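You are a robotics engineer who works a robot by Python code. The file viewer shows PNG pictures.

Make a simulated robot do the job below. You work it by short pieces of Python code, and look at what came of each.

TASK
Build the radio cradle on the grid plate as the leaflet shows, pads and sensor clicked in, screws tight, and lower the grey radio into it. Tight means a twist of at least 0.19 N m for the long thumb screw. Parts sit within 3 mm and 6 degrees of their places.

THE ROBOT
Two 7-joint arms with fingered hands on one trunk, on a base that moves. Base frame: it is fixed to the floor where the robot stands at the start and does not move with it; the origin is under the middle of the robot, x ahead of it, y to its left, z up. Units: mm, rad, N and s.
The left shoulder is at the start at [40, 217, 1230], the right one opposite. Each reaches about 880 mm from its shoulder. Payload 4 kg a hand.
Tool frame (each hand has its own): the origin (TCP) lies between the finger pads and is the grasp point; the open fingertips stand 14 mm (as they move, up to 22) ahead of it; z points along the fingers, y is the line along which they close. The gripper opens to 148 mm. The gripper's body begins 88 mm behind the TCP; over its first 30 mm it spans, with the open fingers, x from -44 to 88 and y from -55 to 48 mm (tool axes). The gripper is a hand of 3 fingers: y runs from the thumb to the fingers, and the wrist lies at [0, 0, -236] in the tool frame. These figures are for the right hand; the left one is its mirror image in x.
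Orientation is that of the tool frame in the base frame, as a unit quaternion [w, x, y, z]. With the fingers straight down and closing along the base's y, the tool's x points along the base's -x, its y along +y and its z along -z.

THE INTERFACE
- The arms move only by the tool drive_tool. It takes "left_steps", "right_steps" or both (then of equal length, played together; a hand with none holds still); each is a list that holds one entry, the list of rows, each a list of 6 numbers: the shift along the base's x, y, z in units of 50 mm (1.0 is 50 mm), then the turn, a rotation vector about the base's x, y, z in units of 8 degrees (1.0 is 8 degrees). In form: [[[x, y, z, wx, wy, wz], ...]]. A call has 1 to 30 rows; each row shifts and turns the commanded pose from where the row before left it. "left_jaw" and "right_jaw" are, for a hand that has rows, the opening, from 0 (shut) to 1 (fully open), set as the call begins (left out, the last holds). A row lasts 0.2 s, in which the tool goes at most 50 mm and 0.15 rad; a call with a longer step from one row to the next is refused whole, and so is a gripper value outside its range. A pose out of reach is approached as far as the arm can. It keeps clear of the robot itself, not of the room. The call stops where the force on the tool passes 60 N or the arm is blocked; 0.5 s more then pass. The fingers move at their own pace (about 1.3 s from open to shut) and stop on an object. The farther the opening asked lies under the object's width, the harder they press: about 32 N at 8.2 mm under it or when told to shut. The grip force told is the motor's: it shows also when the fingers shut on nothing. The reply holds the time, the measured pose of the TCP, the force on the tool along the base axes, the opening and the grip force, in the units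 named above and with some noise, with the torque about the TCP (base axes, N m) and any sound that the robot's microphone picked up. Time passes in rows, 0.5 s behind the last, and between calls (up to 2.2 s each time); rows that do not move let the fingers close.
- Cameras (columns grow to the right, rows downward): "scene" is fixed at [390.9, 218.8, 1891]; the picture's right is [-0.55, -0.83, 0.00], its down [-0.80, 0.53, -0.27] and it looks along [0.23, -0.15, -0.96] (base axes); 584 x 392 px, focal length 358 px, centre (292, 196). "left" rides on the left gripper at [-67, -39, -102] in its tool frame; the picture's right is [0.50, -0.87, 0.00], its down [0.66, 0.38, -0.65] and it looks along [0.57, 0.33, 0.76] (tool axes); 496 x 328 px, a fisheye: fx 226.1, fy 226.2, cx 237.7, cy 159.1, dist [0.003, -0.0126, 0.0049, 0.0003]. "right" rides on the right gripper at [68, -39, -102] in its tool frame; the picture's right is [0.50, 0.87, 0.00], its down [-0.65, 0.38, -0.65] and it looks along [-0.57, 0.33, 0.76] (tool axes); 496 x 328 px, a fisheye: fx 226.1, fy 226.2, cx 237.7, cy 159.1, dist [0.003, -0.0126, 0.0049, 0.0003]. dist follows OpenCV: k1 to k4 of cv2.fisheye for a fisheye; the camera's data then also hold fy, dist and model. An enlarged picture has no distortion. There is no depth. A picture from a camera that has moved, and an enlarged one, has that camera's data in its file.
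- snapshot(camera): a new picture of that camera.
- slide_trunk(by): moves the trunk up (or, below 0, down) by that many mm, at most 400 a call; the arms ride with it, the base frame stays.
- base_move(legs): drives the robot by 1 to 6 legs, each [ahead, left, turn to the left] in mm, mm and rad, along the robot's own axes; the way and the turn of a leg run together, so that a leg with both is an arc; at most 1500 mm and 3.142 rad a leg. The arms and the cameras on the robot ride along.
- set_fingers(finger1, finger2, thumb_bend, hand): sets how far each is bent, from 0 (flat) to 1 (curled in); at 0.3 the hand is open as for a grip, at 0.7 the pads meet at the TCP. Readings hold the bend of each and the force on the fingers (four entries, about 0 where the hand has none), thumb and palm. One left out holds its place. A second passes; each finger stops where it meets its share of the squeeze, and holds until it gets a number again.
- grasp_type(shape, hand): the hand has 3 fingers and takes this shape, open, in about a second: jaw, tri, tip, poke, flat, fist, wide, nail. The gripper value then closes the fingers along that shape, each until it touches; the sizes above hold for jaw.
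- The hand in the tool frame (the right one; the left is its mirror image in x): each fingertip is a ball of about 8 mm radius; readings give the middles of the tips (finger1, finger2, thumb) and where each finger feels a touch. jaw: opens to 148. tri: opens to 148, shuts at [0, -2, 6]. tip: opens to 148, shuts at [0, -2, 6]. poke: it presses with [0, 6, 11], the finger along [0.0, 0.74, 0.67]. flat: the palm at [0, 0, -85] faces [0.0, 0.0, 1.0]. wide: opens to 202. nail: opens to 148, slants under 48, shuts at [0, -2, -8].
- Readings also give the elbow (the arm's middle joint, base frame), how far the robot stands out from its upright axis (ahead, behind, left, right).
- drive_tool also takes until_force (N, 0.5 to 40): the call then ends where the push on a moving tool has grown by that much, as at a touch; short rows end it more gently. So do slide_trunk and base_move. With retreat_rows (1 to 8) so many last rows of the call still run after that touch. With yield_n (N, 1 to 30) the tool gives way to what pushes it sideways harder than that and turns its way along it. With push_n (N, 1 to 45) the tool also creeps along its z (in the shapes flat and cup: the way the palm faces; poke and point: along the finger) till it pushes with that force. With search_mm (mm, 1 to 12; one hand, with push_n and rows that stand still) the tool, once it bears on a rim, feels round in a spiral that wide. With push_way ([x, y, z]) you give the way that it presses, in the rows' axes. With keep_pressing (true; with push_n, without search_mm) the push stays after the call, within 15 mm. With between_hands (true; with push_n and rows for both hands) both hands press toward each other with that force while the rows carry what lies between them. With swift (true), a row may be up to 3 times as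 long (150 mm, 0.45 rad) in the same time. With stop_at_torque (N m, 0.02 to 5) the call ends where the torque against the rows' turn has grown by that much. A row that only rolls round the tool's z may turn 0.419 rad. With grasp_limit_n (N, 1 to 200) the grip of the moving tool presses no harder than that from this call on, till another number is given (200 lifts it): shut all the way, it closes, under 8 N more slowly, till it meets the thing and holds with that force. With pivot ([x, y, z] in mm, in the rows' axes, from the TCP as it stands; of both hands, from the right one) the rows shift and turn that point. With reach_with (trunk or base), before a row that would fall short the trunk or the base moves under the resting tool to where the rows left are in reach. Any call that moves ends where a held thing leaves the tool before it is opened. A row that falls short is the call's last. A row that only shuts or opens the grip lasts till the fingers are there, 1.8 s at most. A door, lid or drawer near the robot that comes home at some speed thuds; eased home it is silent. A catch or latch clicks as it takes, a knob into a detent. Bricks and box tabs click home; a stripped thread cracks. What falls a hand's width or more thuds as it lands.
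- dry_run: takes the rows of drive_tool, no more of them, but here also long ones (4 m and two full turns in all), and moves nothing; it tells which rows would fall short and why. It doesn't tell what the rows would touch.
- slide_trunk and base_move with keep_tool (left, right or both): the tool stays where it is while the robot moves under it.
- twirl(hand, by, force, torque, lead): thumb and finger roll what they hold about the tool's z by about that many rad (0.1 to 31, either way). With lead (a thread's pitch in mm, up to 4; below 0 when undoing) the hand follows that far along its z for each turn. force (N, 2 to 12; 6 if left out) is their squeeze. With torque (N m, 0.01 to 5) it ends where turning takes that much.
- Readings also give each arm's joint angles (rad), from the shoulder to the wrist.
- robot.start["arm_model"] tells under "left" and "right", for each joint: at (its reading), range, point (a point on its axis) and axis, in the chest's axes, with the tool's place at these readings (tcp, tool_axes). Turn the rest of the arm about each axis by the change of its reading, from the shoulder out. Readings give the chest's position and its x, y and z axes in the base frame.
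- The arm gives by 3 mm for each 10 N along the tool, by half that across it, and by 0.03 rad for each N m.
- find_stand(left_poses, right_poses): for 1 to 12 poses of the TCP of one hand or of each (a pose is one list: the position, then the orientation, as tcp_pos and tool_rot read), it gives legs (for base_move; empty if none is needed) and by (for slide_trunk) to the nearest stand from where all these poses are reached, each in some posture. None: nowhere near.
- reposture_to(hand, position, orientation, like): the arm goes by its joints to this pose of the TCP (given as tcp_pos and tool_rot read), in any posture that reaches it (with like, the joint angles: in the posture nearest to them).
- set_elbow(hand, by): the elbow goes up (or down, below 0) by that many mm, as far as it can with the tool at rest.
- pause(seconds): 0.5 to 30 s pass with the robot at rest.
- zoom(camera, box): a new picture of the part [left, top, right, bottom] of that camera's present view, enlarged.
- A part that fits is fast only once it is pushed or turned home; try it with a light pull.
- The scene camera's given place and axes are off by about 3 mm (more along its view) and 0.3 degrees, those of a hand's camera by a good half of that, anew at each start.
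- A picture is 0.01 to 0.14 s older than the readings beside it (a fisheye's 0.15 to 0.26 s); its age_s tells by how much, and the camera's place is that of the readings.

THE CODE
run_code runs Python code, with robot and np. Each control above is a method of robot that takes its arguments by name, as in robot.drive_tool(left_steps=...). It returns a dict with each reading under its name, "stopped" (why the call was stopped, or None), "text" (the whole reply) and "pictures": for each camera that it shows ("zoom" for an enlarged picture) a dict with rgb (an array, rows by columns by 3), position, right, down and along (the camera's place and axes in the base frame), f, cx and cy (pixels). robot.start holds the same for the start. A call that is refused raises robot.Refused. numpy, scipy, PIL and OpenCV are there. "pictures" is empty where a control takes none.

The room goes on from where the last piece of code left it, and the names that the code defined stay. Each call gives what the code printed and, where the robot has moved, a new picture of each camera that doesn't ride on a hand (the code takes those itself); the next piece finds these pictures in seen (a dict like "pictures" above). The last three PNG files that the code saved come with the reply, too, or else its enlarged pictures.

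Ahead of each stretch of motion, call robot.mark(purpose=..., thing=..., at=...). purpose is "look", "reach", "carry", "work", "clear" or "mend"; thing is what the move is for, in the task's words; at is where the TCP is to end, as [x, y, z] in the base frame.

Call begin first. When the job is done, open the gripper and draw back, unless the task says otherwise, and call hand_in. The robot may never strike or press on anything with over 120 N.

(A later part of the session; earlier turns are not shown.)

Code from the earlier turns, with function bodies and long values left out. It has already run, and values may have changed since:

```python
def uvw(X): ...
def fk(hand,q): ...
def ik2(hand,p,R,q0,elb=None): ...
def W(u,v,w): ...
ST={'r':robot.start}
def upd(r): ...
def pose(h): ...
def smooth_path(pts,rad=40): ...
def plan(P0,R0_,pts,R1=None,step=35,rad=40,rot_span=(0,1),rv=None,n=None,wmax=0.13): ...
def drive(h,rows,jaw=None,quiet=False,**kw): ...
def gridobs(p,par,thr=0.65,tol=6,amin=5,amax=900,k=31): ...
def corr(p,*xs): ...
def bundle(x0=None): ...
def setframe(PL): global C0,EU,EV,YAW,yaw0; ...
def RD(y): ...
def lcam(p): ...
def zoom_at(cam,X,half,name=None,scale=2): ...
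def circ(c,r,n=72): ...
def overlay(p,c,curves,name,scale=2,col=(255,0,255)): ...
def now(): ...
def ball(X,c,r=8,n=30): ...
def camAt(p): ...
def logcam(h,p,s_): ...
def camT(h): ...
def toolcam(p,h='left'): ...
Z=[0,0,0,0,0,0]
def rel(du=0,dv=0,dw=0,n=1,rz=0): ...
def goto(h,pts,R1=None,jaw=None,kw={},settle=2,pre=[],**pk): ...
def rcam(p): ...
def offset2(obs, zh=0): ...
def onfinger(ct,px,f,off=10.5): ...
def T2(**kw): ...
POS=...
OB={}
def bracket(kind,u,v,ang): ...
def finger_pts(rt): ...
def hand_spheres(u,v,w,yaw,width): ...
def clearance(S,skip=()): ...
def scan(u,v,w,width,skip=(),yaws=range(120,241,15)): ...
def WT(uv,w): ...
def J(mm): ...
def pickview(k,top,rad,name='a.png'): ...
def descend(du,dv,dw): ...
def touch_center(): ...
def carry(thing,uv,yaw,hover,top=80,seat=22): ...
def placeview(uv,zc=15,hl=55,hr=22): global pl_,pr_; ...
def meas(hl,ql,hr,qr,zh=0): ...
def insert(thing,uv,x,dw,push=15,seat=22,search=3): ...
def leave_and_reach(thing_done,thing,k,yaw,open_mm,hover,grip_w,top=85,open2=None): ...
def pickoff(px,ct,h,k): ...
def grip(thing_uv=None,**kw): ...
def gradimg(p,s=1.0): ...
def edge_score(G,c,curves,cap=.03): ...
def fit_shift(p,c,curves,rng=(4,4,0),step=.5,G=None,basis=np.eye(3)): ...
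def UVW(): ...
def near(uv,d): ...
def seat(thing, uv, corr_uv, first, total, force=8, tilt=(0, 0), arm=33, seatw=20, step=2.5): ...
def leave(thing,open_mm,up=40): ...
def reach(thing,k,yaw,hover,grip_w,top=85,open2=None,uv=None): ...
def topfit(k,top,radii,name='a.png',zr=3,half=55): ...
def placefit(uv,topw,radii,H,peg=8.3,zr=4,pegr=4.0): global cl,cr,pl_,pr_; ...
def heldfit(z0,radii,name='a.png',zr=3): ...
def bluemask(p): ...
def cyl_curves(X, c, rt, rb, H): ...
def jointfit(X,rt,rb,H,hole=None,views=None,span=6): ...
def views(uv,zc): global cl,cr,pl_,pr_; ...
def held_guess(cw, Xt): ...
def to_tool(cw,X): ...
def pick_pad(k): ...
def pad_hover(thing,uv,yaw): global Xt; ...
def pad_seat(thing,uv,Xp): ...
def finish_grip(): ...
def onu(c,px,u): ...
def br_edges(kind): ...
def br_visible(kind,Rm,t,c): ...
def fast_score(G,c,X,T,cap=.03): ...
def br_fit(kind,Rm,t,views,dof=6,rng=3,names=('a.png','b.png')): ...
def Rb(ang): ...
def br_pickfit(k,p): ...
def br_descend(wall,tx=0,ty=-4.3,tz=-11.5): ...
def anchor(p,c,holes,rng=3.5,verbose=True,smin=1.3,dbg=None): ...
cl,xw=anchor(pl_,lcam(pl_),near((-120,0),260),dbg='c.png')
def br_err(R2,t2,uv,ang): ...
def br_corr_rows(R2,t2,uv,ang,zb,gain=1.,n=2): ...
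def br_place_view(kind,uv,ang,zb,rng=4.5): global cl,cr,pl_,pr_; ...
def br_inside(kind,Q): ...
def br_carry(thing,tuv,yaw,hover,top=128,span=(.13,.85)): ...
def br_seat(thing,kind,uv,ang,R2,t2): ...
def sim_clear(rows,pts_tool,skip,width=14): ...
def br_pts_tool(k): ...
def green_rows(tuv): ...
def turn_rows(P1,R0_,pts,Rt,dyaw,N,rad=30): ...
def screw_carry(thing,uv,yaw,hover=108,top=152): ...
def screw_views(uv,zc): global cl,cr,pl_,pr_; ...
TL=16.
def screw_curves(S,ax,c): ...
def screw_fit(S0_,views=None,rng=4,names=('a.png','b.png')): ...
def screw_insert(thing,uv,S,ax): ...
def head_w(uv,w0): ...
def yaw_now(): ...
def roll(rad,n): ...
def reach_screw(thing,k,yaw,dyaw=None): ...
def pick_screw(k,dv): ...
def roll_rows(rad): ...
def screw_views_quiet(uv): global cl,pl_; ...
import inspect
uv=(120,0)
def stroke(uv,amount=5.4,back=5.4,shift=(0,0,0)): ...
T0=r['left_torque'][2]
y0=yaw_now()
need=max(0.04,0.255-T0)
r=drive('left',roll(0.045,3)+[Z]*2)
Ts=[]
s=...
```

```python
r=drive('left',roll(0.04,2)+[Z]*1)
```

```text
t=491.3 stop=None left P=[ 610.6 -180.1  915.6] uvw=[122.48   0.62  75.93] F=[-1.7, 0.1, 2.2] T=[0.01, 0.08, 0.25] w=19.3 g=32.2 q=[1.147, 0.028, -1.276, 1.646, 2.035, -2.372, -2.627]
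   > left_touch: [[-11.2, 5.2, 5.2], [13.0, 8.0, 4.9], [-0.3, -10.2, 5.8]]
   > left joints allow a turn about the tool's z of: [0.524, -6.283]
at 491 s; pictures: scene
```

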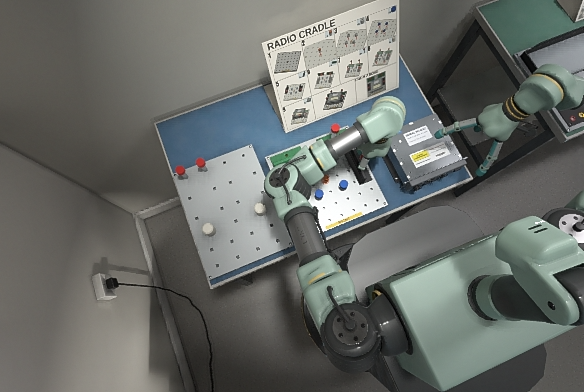

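```python
OB['scr2']=[('c',120,0,13,78)]
print(POS['scr3'],POS['scr4'],yaw_now())
leave('thumb screw',38)
y=yaw_now(); dy=(245-y)%360
r=reach_screw('thumb screw','scr3',245,dyaw=dy)
dv=topfit('scr3',68.6,(12.85,)); print(dv)
```

```text
(-331.6, 174.5) (-394.3, 174.3) 343.14190796271987
39 rows, turn 262 (np.float64(4.1), 'scr2', 0)
t=501.7 stop=None left P=[868.7 233.  930.8] uvw=[-332.    175.88   91.13] F=[-0.2, -0.3, 0.5] T=[-0.02, -0.01, 0.01] w=39.1 g=0.0 q=[1.515, 0.738, -1.689, 1.052, 2.126, -1.695, 0.389]
   > left_mean force: [0.29, 0.26, -0.03]
   > right_mean force: [0.04, -0.1, -0.03]
   > left joints allow a turn about the tool's z of: [3.491, -2.967]
top in tool [ 0.17  0.46 23.72] score 2.27 vision duvw [ -0.02   0.5  -23.72] world duvw [ -0.3   -1.48 -22.53]
[ -0.02   0.5  -23.72]
at 502 s; pictures: scene, a.png
```

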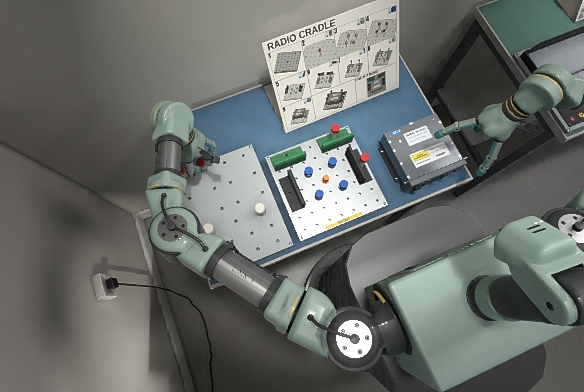

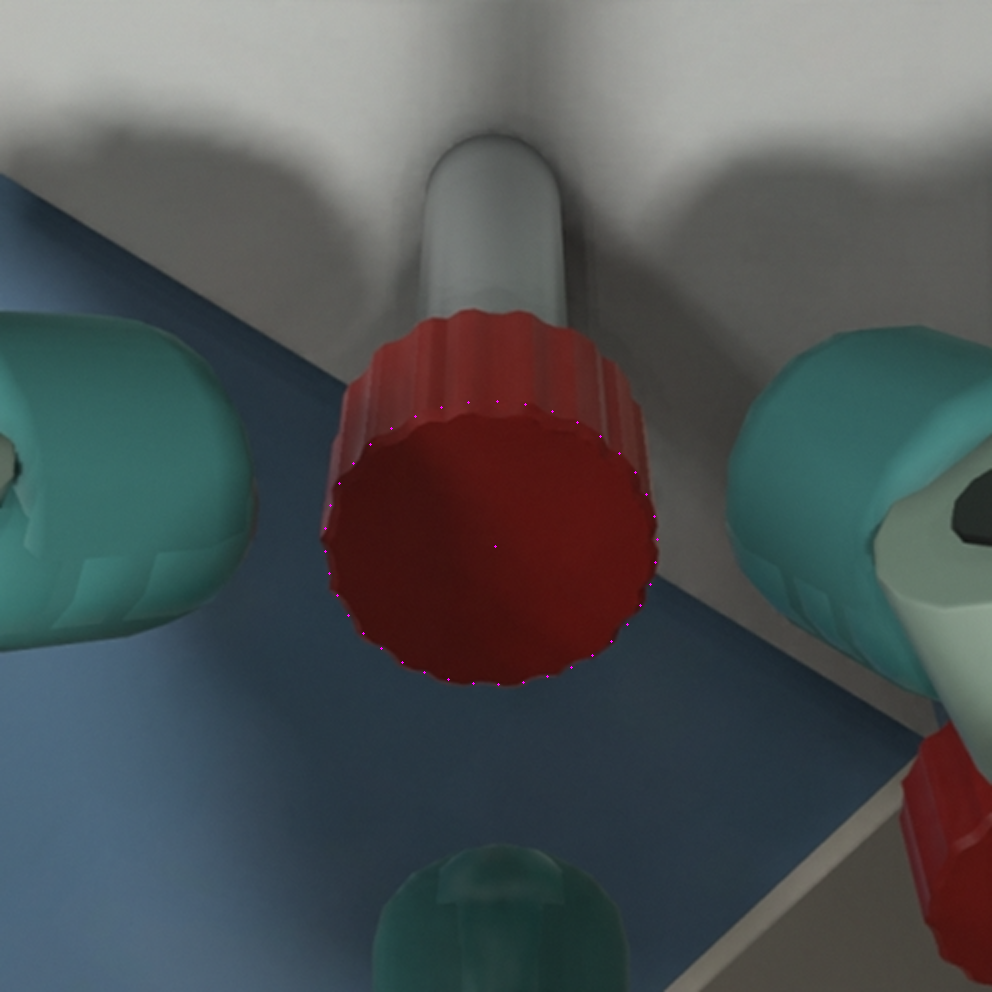

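```python
dv=pick_screw('scr3',dv)
```

```text
top in tool [-0.12  1.11  3.47] score 2.1 vision duvw [ 0.57  0.96 -3.47] world duvw [ 1.01 -1.43 -3.23]
t=505.5 stop=None left P=[869.6 233.8 904.8] uvw=[-332.96  176.62   65.13] F=[-1.4, 0.3, -0.5] T=[-0.01, -0.02, -0.02] w=24.1 g=32.0 q=[1.464, 0.728, -1.679, 1.03, 2.086, -1.642, 0.356]
   > left_mean force: [-0.08, -0.25, -0.01]
   > left_touch: [[-12.0, 6.5, 5.2], [11.2, 5.2, 4.2], [-1.3, -12.1, 4.2]]
   > right_mean force: [-0.14, -0.19, -0.01]
   > left joints allow a turn about the tool's z of: [3.491, -2.967]
[28.6, 28.7, 0.1, 0.0, 29.5, 0.1] (array([-1.13,  0.33]), array([4.9, 4.9, 4.6]))
top in tool [ 1.03  2.11 -1.76] score 2.04 vision duvw [-0.03  2.35  1.76] world duvw [ 0.66 -2.22  3.47]
at 506 s; pictures: scene, a.png
```

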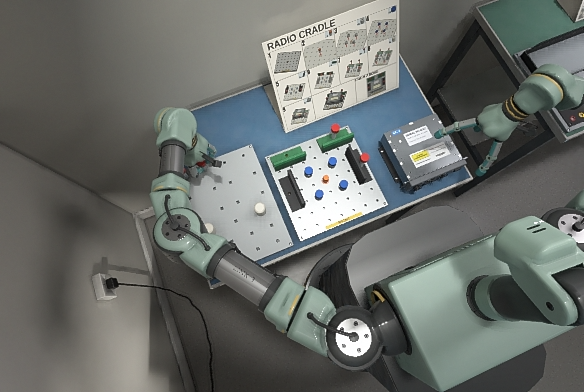

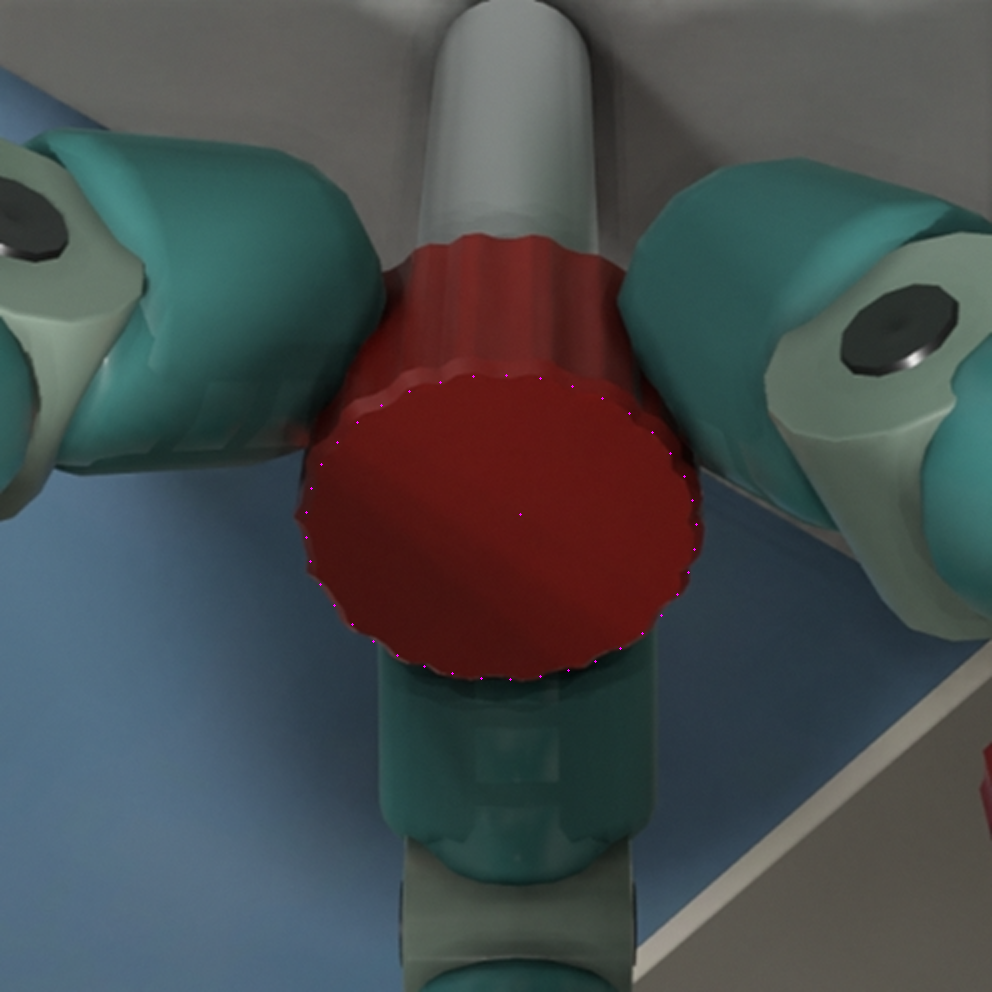

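```python
q0=np.array(ST['r']['left_joint angles'])
for y in (315,330,345):
    q,e=ik2('left',WT((-120,0),80),RD(y),q0+[0,0,0,0.5,0,0,1.5]); print(y,q.round(2),round(e,2))
print(OB.keys())
```

```text
315 [ 2.64 -0.12  0.23  0.19  0.37 -1.34  1.22] 474.74
330 [ 2.65 -0.06 -0.55  0.19  1.09 -1.3   1.55] 474.73
345 [ 2.68 -0.03 -1.01  0.19  1.52 -1.25  1.83] 474.73
dict_keys(['sp1', 'sp2', 'sp3', 'sp4', 'post1', 'post2', 'scr1', 'scr2', 'scr3', 'scr4', 'blk1', 'blk2', 'grn1', 'grn2', 'sens'])
at 506 s; pictures: none, as the robot has not moved
```

```python
print(fk('left',q0)[0], pose('left')[0]); print({k:v for k,v in ST['r'].items() if 'chest' in k})
```

```text
[ 596.18  383.95 -319.18] [869.6 233.8 904.8]
{'chest position': [207.7, -30.7, 1230.6], 'chest axes': [[0.9821, -0.1881, -0.0041], [0.1881, 0.9821, 0.0003], [0.0039, -0.0011, 1.0]]}
at 506 s; pictures: none, as the robot has not moved
```

```python
def to_chest(P,R=None):
    A=np.array(ST['r']['chest axes']); p=A@(np.array(P)-ST['r']['chest position'])
    return p if R is None else (p,A@R)
pts=fk('left',q0)[2]; el=pts[3][2]-pts[5][2]; print('elb',el)
for y in (315,330,345):
    q,e=ik2('left',*to_chest(WT((-120,0),80),RD(y)),q0+[0,0,0,0.5,0,0,1.5],el); print(y,q.round(2),round(e,2))
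```

```text
elb 51.81789992833388
315 [ 1.51  0.71 -1.75  2.02  1.94 -1.67  2.62] 0.0
330 [ 1.51  0.71 -1.75  2.02  1.94 -1.67  2.89] 0.0
345 [ 1.51  0.71 -1.75  2.02  1.94 -1.67  3.15] 0.0
at 506 s; pictures: none, as the robot has not moved
```

```python
uv=(-120,0); OB.pop('scr3',None)
r=screw_carry('thumb screw',uv,312,hover=120)
screw_views(uv,70)
S,ax=screw_fit(held_guess(cl,[0,0,63.]))
```

```text
t=510.2 stop=None left P=[652.7  58.3 960.3] uvw=[-119.58   -3.15  120.63] F=[-0.9, -0.1, -1.0] T=[-0.03, -0.01, -0.03] w=24.2 g=32.2 q=[1.834, 0.665, -2.046, 2.075, 2.011, -1.415, 2.491]
   > left_mean force: [0.01, -0.15, -0.71]
   > left_touch: [[-11.9, 7.0, 5.3], [9.8, 6.9, 5.5], [-0.9, -12.5, 4.2]]
   > right_mean force: [-0.31, 0.09, 0.04]
   > left joints allow a turn about the tool's z of: [6.283, -0.698]
 anchor 14 / 19 cam shift uvw [-0.72 -1.42  1.  ] rot [-0.    0.06 -0.03] med px 0.11341242562711784
 anchor 20 / 44 cam shift uvw [0.2  0.07 1.24] rot [ 0.03 -0.04  0.08] med px 0.05598842052103237
shoulder [-117.45   -2.72   60.3 ] lean deg [0.39 0.93] tip [-117.56   -2.98   44.3 ] score 3.63
at 510 s; pictures: scene, a.png, b.png
```

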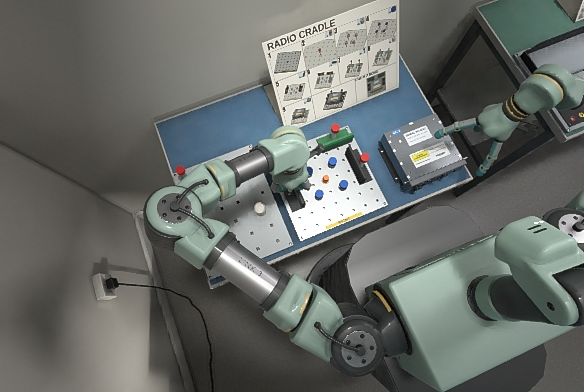

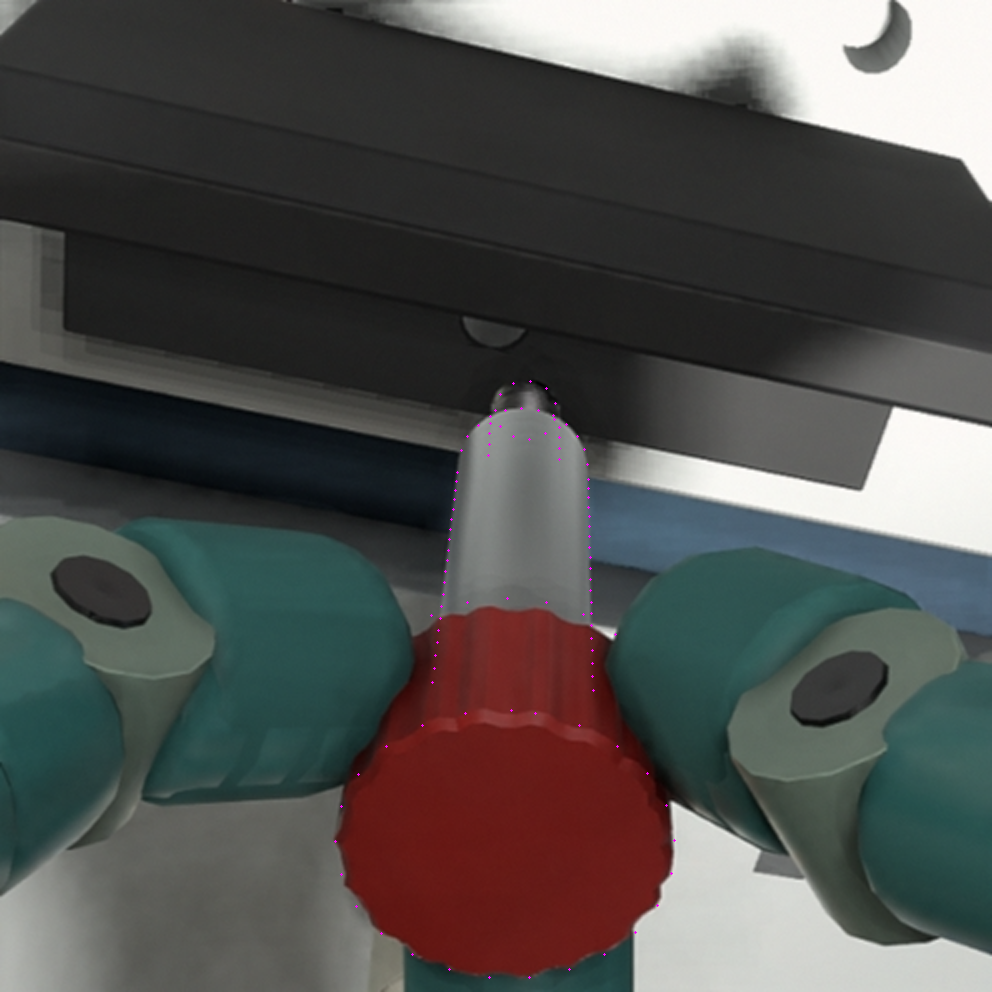

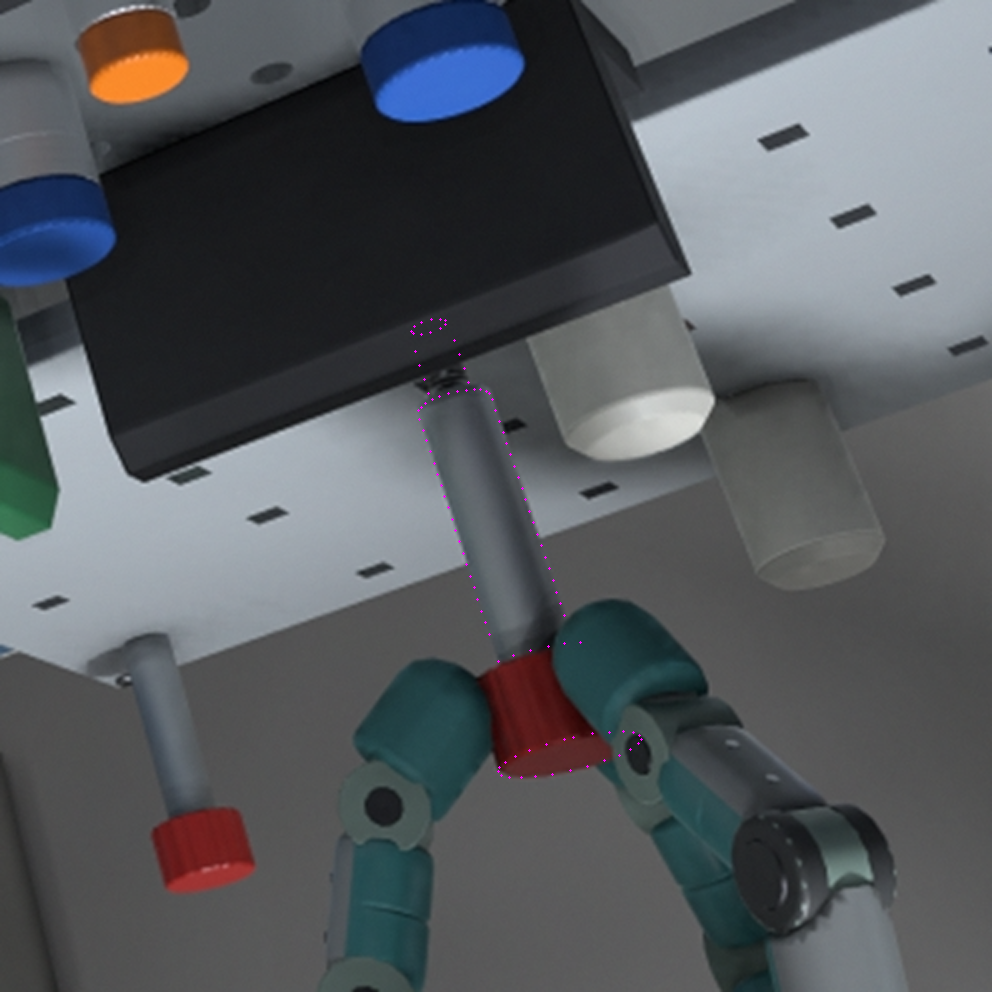

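```python
S,ax=screw_insert('thumb screw',uv,S,ax)
```

```text
anchor 11 / 17 cam shift uvw [ 0.16 -0.46 -0.08] rot [ 0.01  0.07 -0.09] med px 0.06703630368946278
 anchor 19 / 44 cam shift uvw [0.13 0.24 0.83] rot [-0.   -0.01  0.05] med px 0.049690761544582074
tip now [-121.67    0.57   12.67] tool axis [-122.66   -0.21   89.18]
t=513.8 stop=stopped in row 9 (left hand): the force on the tool changed by as much as was asked; the commanded pose now lies on the row's line, as far along as the tool got left P=[656.2  59.2 916.5] uvw=[-121.13    0.11   76.83] F=[-2.2, -1.0, 0.3] T=[-0.03, -0.02, -0.02] w=24.1 g=31.9 q=[1.731, 0.656, -2.063, 2.042, 1.89, -1.365, 2.484]
   > left_touch: [[-11.7, 8.6, 5.1], [10.0, 7.5, 5.3], [-1.3, -12.4, 4.1]]
   > left joints allow a turn about the tool's z of: [6.109, -0.524]
   > stopped in row 9 (left hand): the force on the tool changed by as much as was asked; the commanded pose now lies on the row's line, as far along as the tool got
 anchor 11 / 17 cam shift uvw [-0.54 -1.76 -0.51] rot [ 0.01 -0.05 -0.04] med px 0.12252262581984041
 anchor 22 / 44 cam shift uvw [ 0.09 -0.11  1.28] rot [ 0.01 -0.02  0.04] med px 0.09473228665163447
tip now [-119.81   -0.47    0.37] tool axis [-120.96   -1.26   76.88]
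shoulder [-121.34   -0.04   15.95] lean deg [1.03 0.21] tip [-121.62   -0.1    -0.05] score 2.51
at 514 s; pictures: scene, a.png, b.png
```

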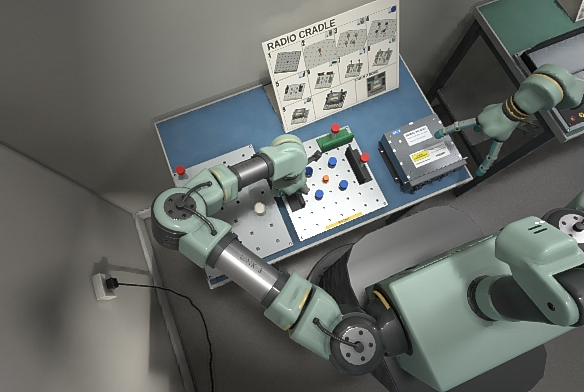

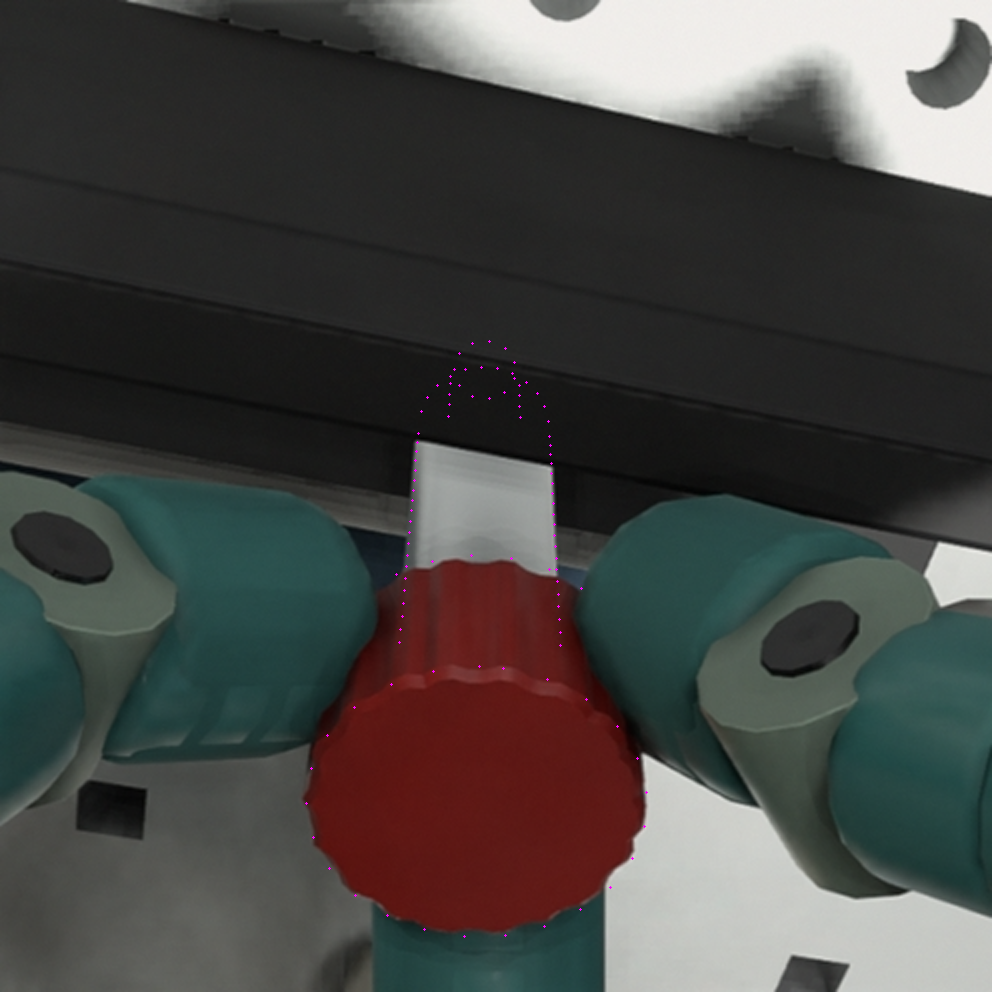

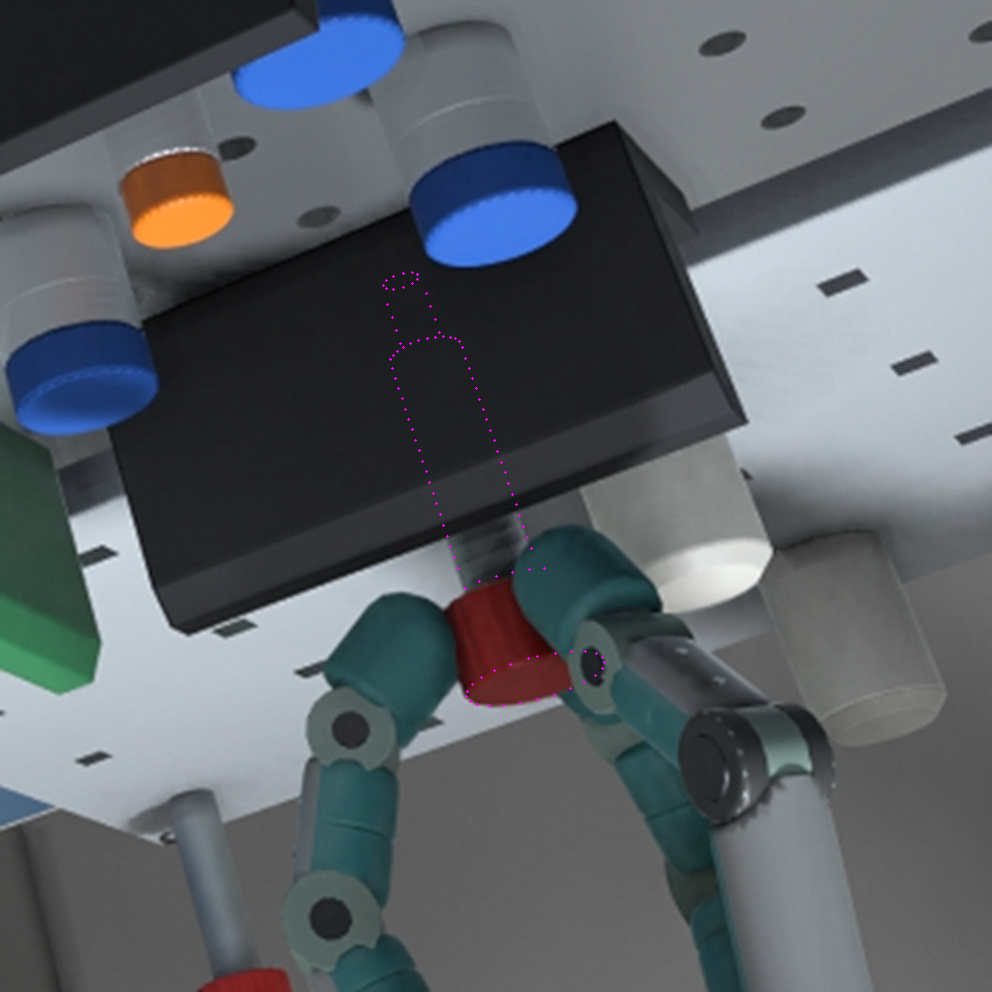

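```python
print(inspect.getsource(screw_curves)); print(TL)
w=head_w(uv,82)
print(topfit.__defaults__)
```

```text
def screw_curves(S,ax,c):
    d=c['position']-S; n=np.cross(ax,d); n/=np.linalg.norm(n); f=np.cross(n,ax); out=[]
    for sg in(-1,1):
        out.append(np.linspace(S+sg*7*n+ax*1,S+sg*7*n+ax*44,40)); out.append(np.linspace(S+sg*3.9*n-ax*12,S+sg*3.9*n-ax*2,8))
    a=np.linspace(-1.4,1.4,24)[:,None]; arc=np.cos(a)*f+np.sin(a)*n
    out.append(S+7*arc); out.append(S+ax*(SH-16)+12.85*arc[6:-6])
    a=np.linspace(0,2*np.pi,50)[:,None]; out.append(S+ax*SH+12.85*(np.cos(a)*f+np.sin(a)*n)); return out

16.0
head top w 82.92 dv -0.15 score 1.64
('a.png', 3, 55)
at 514 s; pictures: b.png
```

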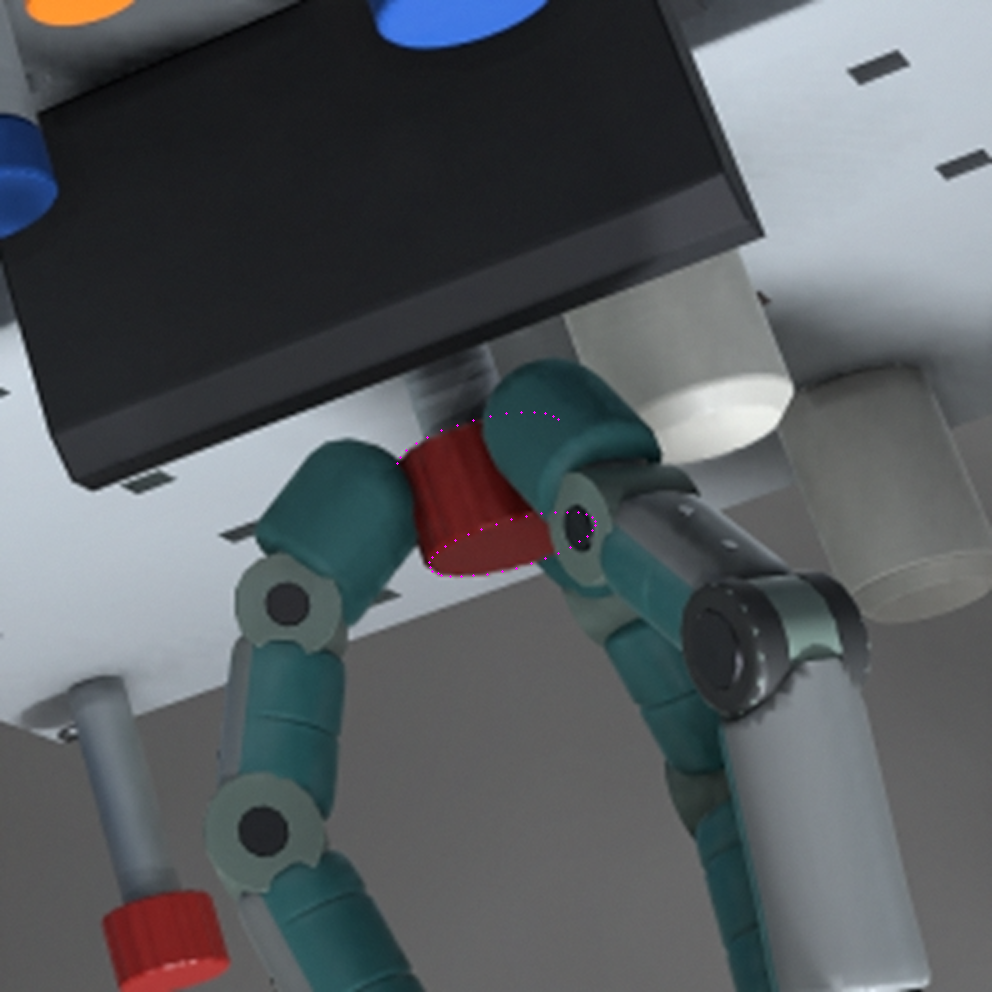

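```python
r=drive('left',rel(0.9,0.4,0)+[Z],jaw=0,grasp_limit_n=8); y0=yaw_now()
r=drive('left',roll_rows(5.4),stop_at_torque=0.13); print('turned',(y0-yaw_now())%360, UVW()@np.array(r['left_force']))
w=head_w(uv,82)
```

```text
t=514.7 stop=None left P=[656.7  59.2 917.3] uvw=[-121.22    0.61   77.63] F=[-3.3, 1.3, 3.6] T=[0.02, 0.04, -0.04] w=23.8 g=9.9 q=[1.733, 0.654, -2.063, 2.035, 1.899, -1.367, 2.478]
   > left_touch: [[-12.2, 6.8, 5.4], [11.4, 6.1, 5.0], [-1.0, -12.7, 5.4]]
   > left joints allow a turn about the tool's z of: [6.109, -0.524]
t=518.2 stop=None left P=[656.8  58.6 916.9] uvw=[-120.65    0.82   77.23] F=[-2.6, -0.4, 1.2] T=[-0.02, 0.02, 0.0] w=23.0 g=7.8 q=[1.265, 0.717, -1.422, 2.04, 1.991, -1.983, -2.724]
   > left_touch: [[-13.1, 7.0, 5.4], [9.9, 7.5, 5.2], [-1.1, -13.7, 4.5]]
   > left joints allow a turn about the tool's z of: [0.349, -5.934]
turned 309.7406948012967 [ 0.88 -2.48  1.2 ]
head top w 81.85 dv 0.91 score 1.33
at 518 s; pictures: scene, b.png
```

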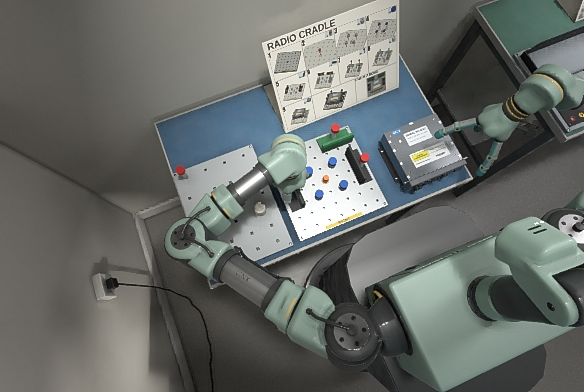

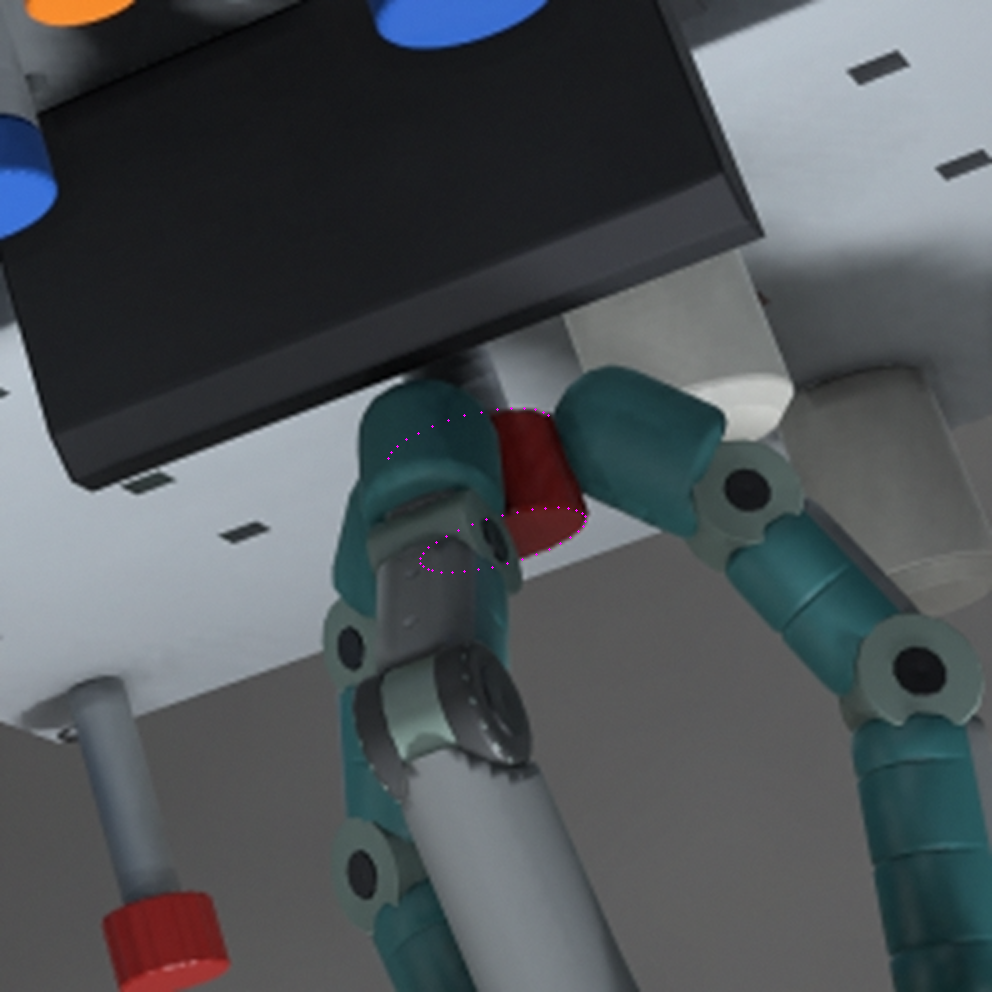

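```python
sh=(0.2,-0.6,0)
for i in range(4):
    r=stroke(uv,shift=sh)
    if r['stopped']: break
    F=UVW()@np.array(r['left_force']); sh=(F[0]*.15,F[1]*.15,0) if np.hypot(F[0],F[1])>2.5 else (0,0,0)
w=head_w(uv,78)
```

```text
tcp [-119.41    1.26   75.83] F0 uvw [-0.08 -0.63 -0.9 ] grip 4.0 5.3 4.9 turned 309 F uvw [-2.43 -0.06 -0.8 ] T [0.01, -0.01, 0.01] q7 -2.726 None []
tcp [-121.06    0.84   76.83] F0 uvw [ 1.19 -0.38  0.5 ] grip 5.3 4.5 5.2 turned 310 F uvw [-1.33  0.05 -0.1 ] T [-0.03, -0.03, 0.01] q7 -2.738 None []
tcp [-119.59    1.63   75.93] F0 uvw [ 0.86 -0.24 -0.3 ] grip 7.6 6.5 8.0 turned 309 F uvw [ 0.78  2.29 -0.2 ] T [-0.02, -0.03, 0.01] q7 -2.738 None []
tcp [-119.51    0.73   76.53] F0 uvw [ 0.42 -1.14 -0.7 ] grip 3.7 4.3 4.4 turned 303 F uvw [-0.1  -3.18  0.4 ] T [0.01, 0.03, 0.15] q7 -2.616 stopped in row 15 (left hand): the torque grew by the amount asked; the commanded pose is now the measured one []
head top w 77.64 dv 0.87 score 1.5
at 557 s; pictures: scene, b.png
```

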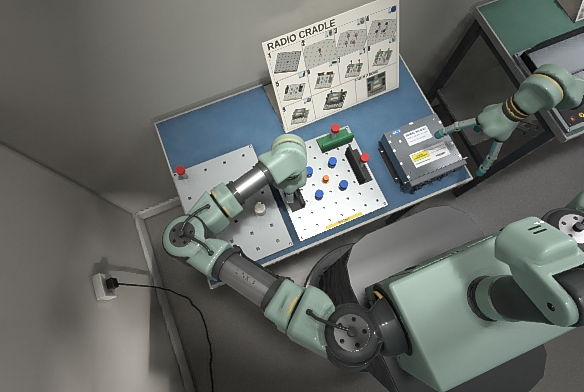

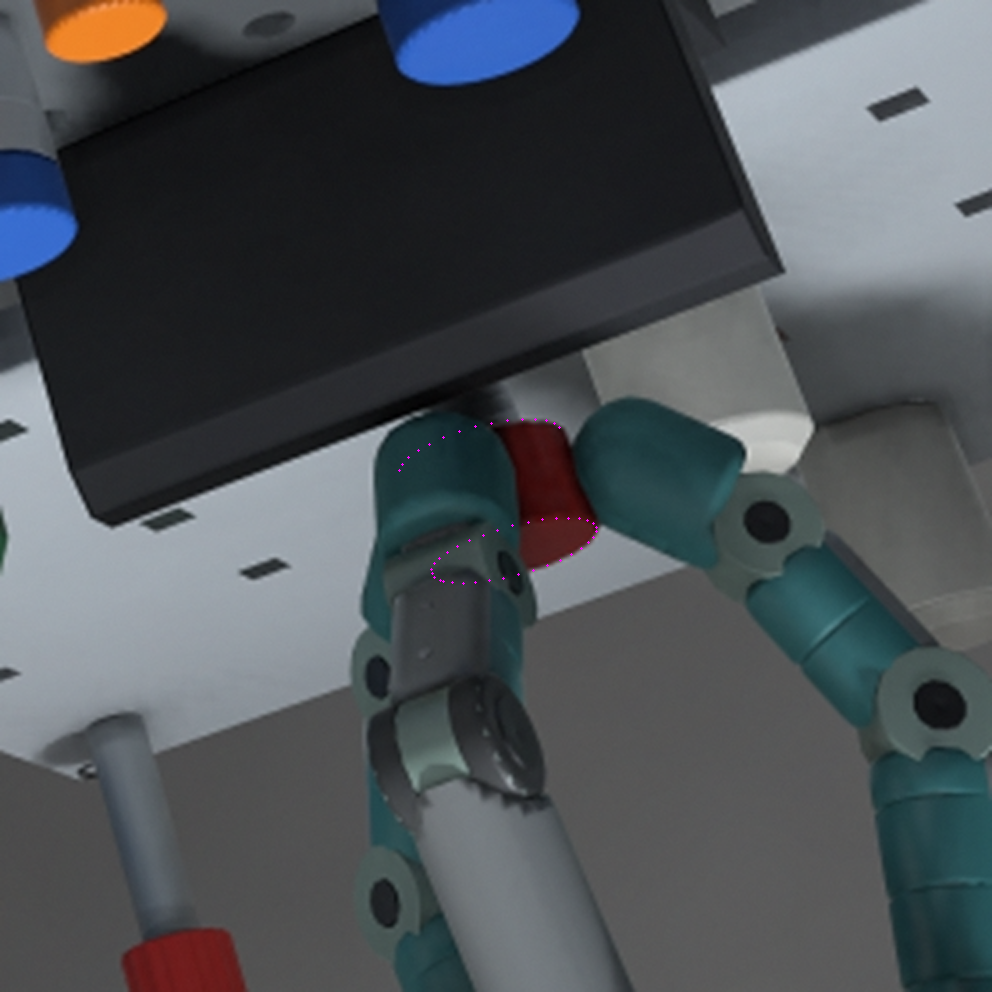

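```python
r=drive('left',[Z]*2,jaw=0,grasp_limit_n=200,quiet=True); print(r['left_torque']); y0=yaw_now()
r=drive('left',roll(0.15,8)+[Z],stop_at_torque=0.2); print('turned',y0-yaw_now())
```

```text
[0.05, -0.04, 0.16]
t=559.9 stop=None left P=[656.2  59.  915.9] uvw=[-120.93    0.15   76.23] F=[-3.6, 1.5, 1.1] T=[0.03, -0.01, 0.26] w=22.5 g=31.9 q=[1.288, 0.717, -1.459, 2.04, 1.977, -1.946, -2.756]
   > left_touch: [[-12.2, 8.5, 5.3], [9.5, 6.4, 4.1], [-0.4, -12.4, 5.5]]
   > left joints allow a turn about the tool's z of: [0.698, -6.109]
turned 8.379870799871542
at 560 s; pictures: scene
```

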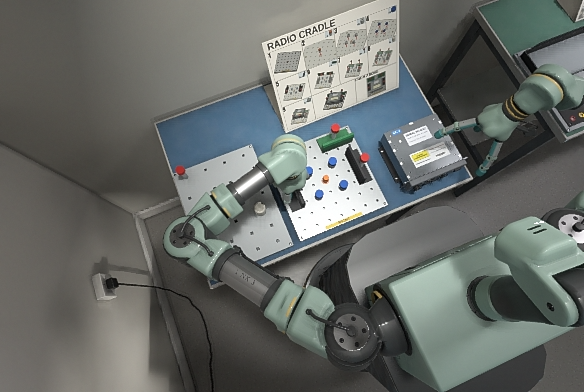

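```python
OB['scr3']=[('c',-120,0,13,78)]
for y in (305,320,335):
    q,e=ik2('left',*to_chest(WT((-80,120),80),RD(y)),np.array([1.5,.7,-1.7,1.8,2,-1.6,2.4]),60); print(y,q.round(2),round(e,2))
leave('thumb screw',38)
y=yaw_now(); dy=(215-y)%360
r=reach_screw('thumb screw','scr4',215,dyaw=dy)
dv=topfit('scr4',68.6,(12.85,)); print(dv)
```

```text
305 [ 1.54  0.45 -1.78  1.46  2.05 -1.61  2.11] 0.0
320 [ 1.54  0.45 -1.78  1.46  2.05 -1.61  2.37] 0.0
335 [ 1.54  0.45 -1.78  1.46  2.05 -1.61  2.63] 0.0
33 rows, turn 215 (np.float64(5.6), 'scr3', 0)
t=569.3 stop=None left P=[880.9 296.2 930.7] uvw=[-396.37  175.9    91.03] F=[0.1, 0.0, 0.3] T=[0.03, 0.0, -0.02] w=38.6 g=0.1 q=[1.532, 0.756, -1.766, 0.862, 2.197, -1.658, -0.372]
   > left_mean force: [0.17, 0.0, -0.02]
   > right_mean force: [0.12, -0.09, 0.31]
   > left joints allow a turn about the tool's z of: [2.618, -3.665]
top in tool [-0.13  1.27 22.87] score 2.42 vision duvw [  1.15   0.53 -22.87] world duvw [  1.37  -1.7  -22.43]
[  1.15   0.53 -22.87]
at 569 s; pictures: scene, a.png
```

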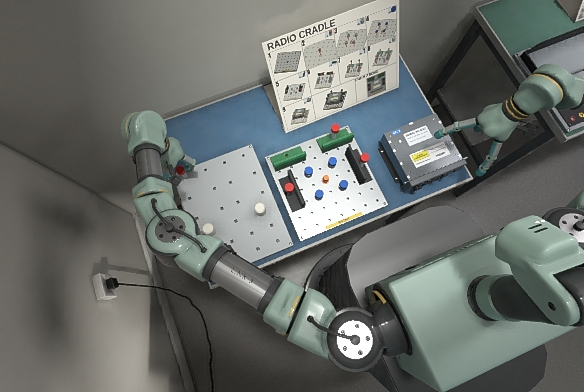

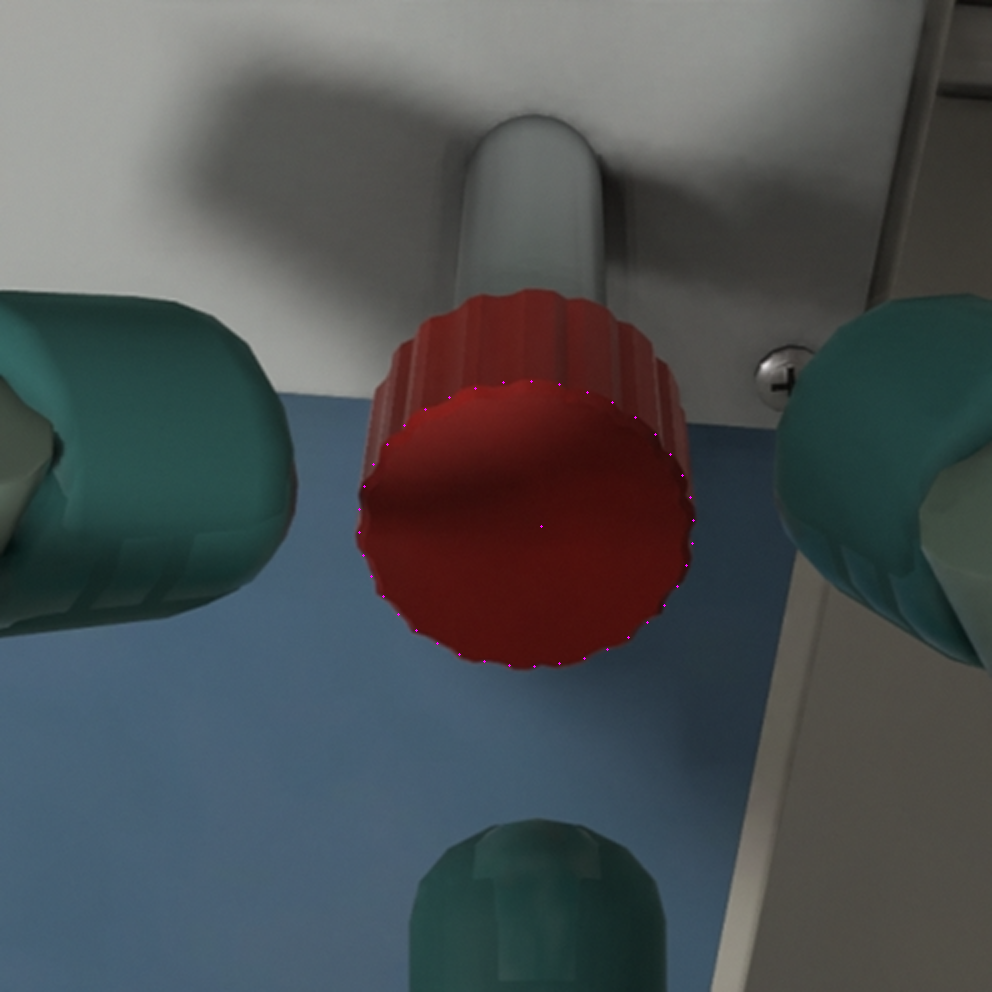

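```python
dv=pick_screw('scr4',dv)
uv=(-80,120); OB.pop('scr4',None)
P=uvw(pose('left')[0]); robot.mark(purpose='carry',thing='thumb screw',at=WT(uv,80).tolist())
r=goto('left',[W(P[0],P[1],135),WT(uv,135),WT(uv,112)],RD(330),pre=rel(0,0,6)+rel(0,0,14),rot_span=(.05,.92),rad=30,settle=3,wmax=.145)
screw_views(uv,60)
S,ax=screw_fit(held_guess(cl,[0,0,61.]))
```

```text
top in tool [-0.28  0.48  4.48] score 2.38 vision duvw [ 0.56  0.01 -4.48] world duvw [ 1.33 -1.51 -3.63]
t=573.1 stop=None left P=[880.5 297.5 904.8] uvw=[-397.57  175.26   65.13] F=[1.0, 0.1, 0.0] T=[-0.03, -0.02, -0.01] w=20.9 g=22.3 q=[1.477, 0.737, -1.751, 0.819, 2.168, -1.607, -0.414]
   > left_mean force: [0.13, 0.03, -0.19]
   > left_touch: [[-12.3, 8.1, 5.4], [9.9, 6.2, 5.7], [-0.5, -12.6, 5.0]]
   > right_mean force: [0.03, -0.08, -0.09]
   > left joints allow a turn about the tool's z of: [2.618, -3.665]
[20.6, 21.7, 0.1, 0.0, 21.4, 0.0] (array([-2.27,  1.05]), array([4.9, 6. , 4.9]))
top in tool [-2.38  0.76 -5.5 ] score 2.08 vision duvw [ 1.97 -1.49  5.51] world duvw [ 2.57 -1.06  3.47]
t=579.0 stop=None left P=[765.3  -5.8 949.7] uvw=[-77.95 119.54 110.03] F=[0.4, -0.3, -0.2] T=[0.0, 0.0, 0.0] w=20.8 g=23.0 q=[1.838, 0.368, -2.178, 1.508, 2.243, -1.293, 2.4]
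   > left_mean force: [0.14, -0.01, -0.55]
   > left_touch: [[-12.8, 8.5, 5.3], [10.6, 6.8, 5.9], [0.1, -11.7, 5.4]]
   > right_mean force: [-0.02, 0.13, 0.1]
   > left joints allow a turn about the tool's z of: [6.109, -0.873]
 anchor 9 / 25 cam shift uvw [ 0.77 -3.09  1.86] rot [ 0.01  0.1  -0.08] med px 0.05867670509691436
 anchor 21 / 44 cam shift uvw [0.17 0.14 1.21] rot [ 0.03 -0.03  0.05] med px 0.07060255823876105
shoulder [-76.67 119.7   50.7 ] lean deg [0.01 0.98] tip [-76.67 119.43  34.71] score 3.31
at 579 s; pictures: scene, a.png, b.png
```

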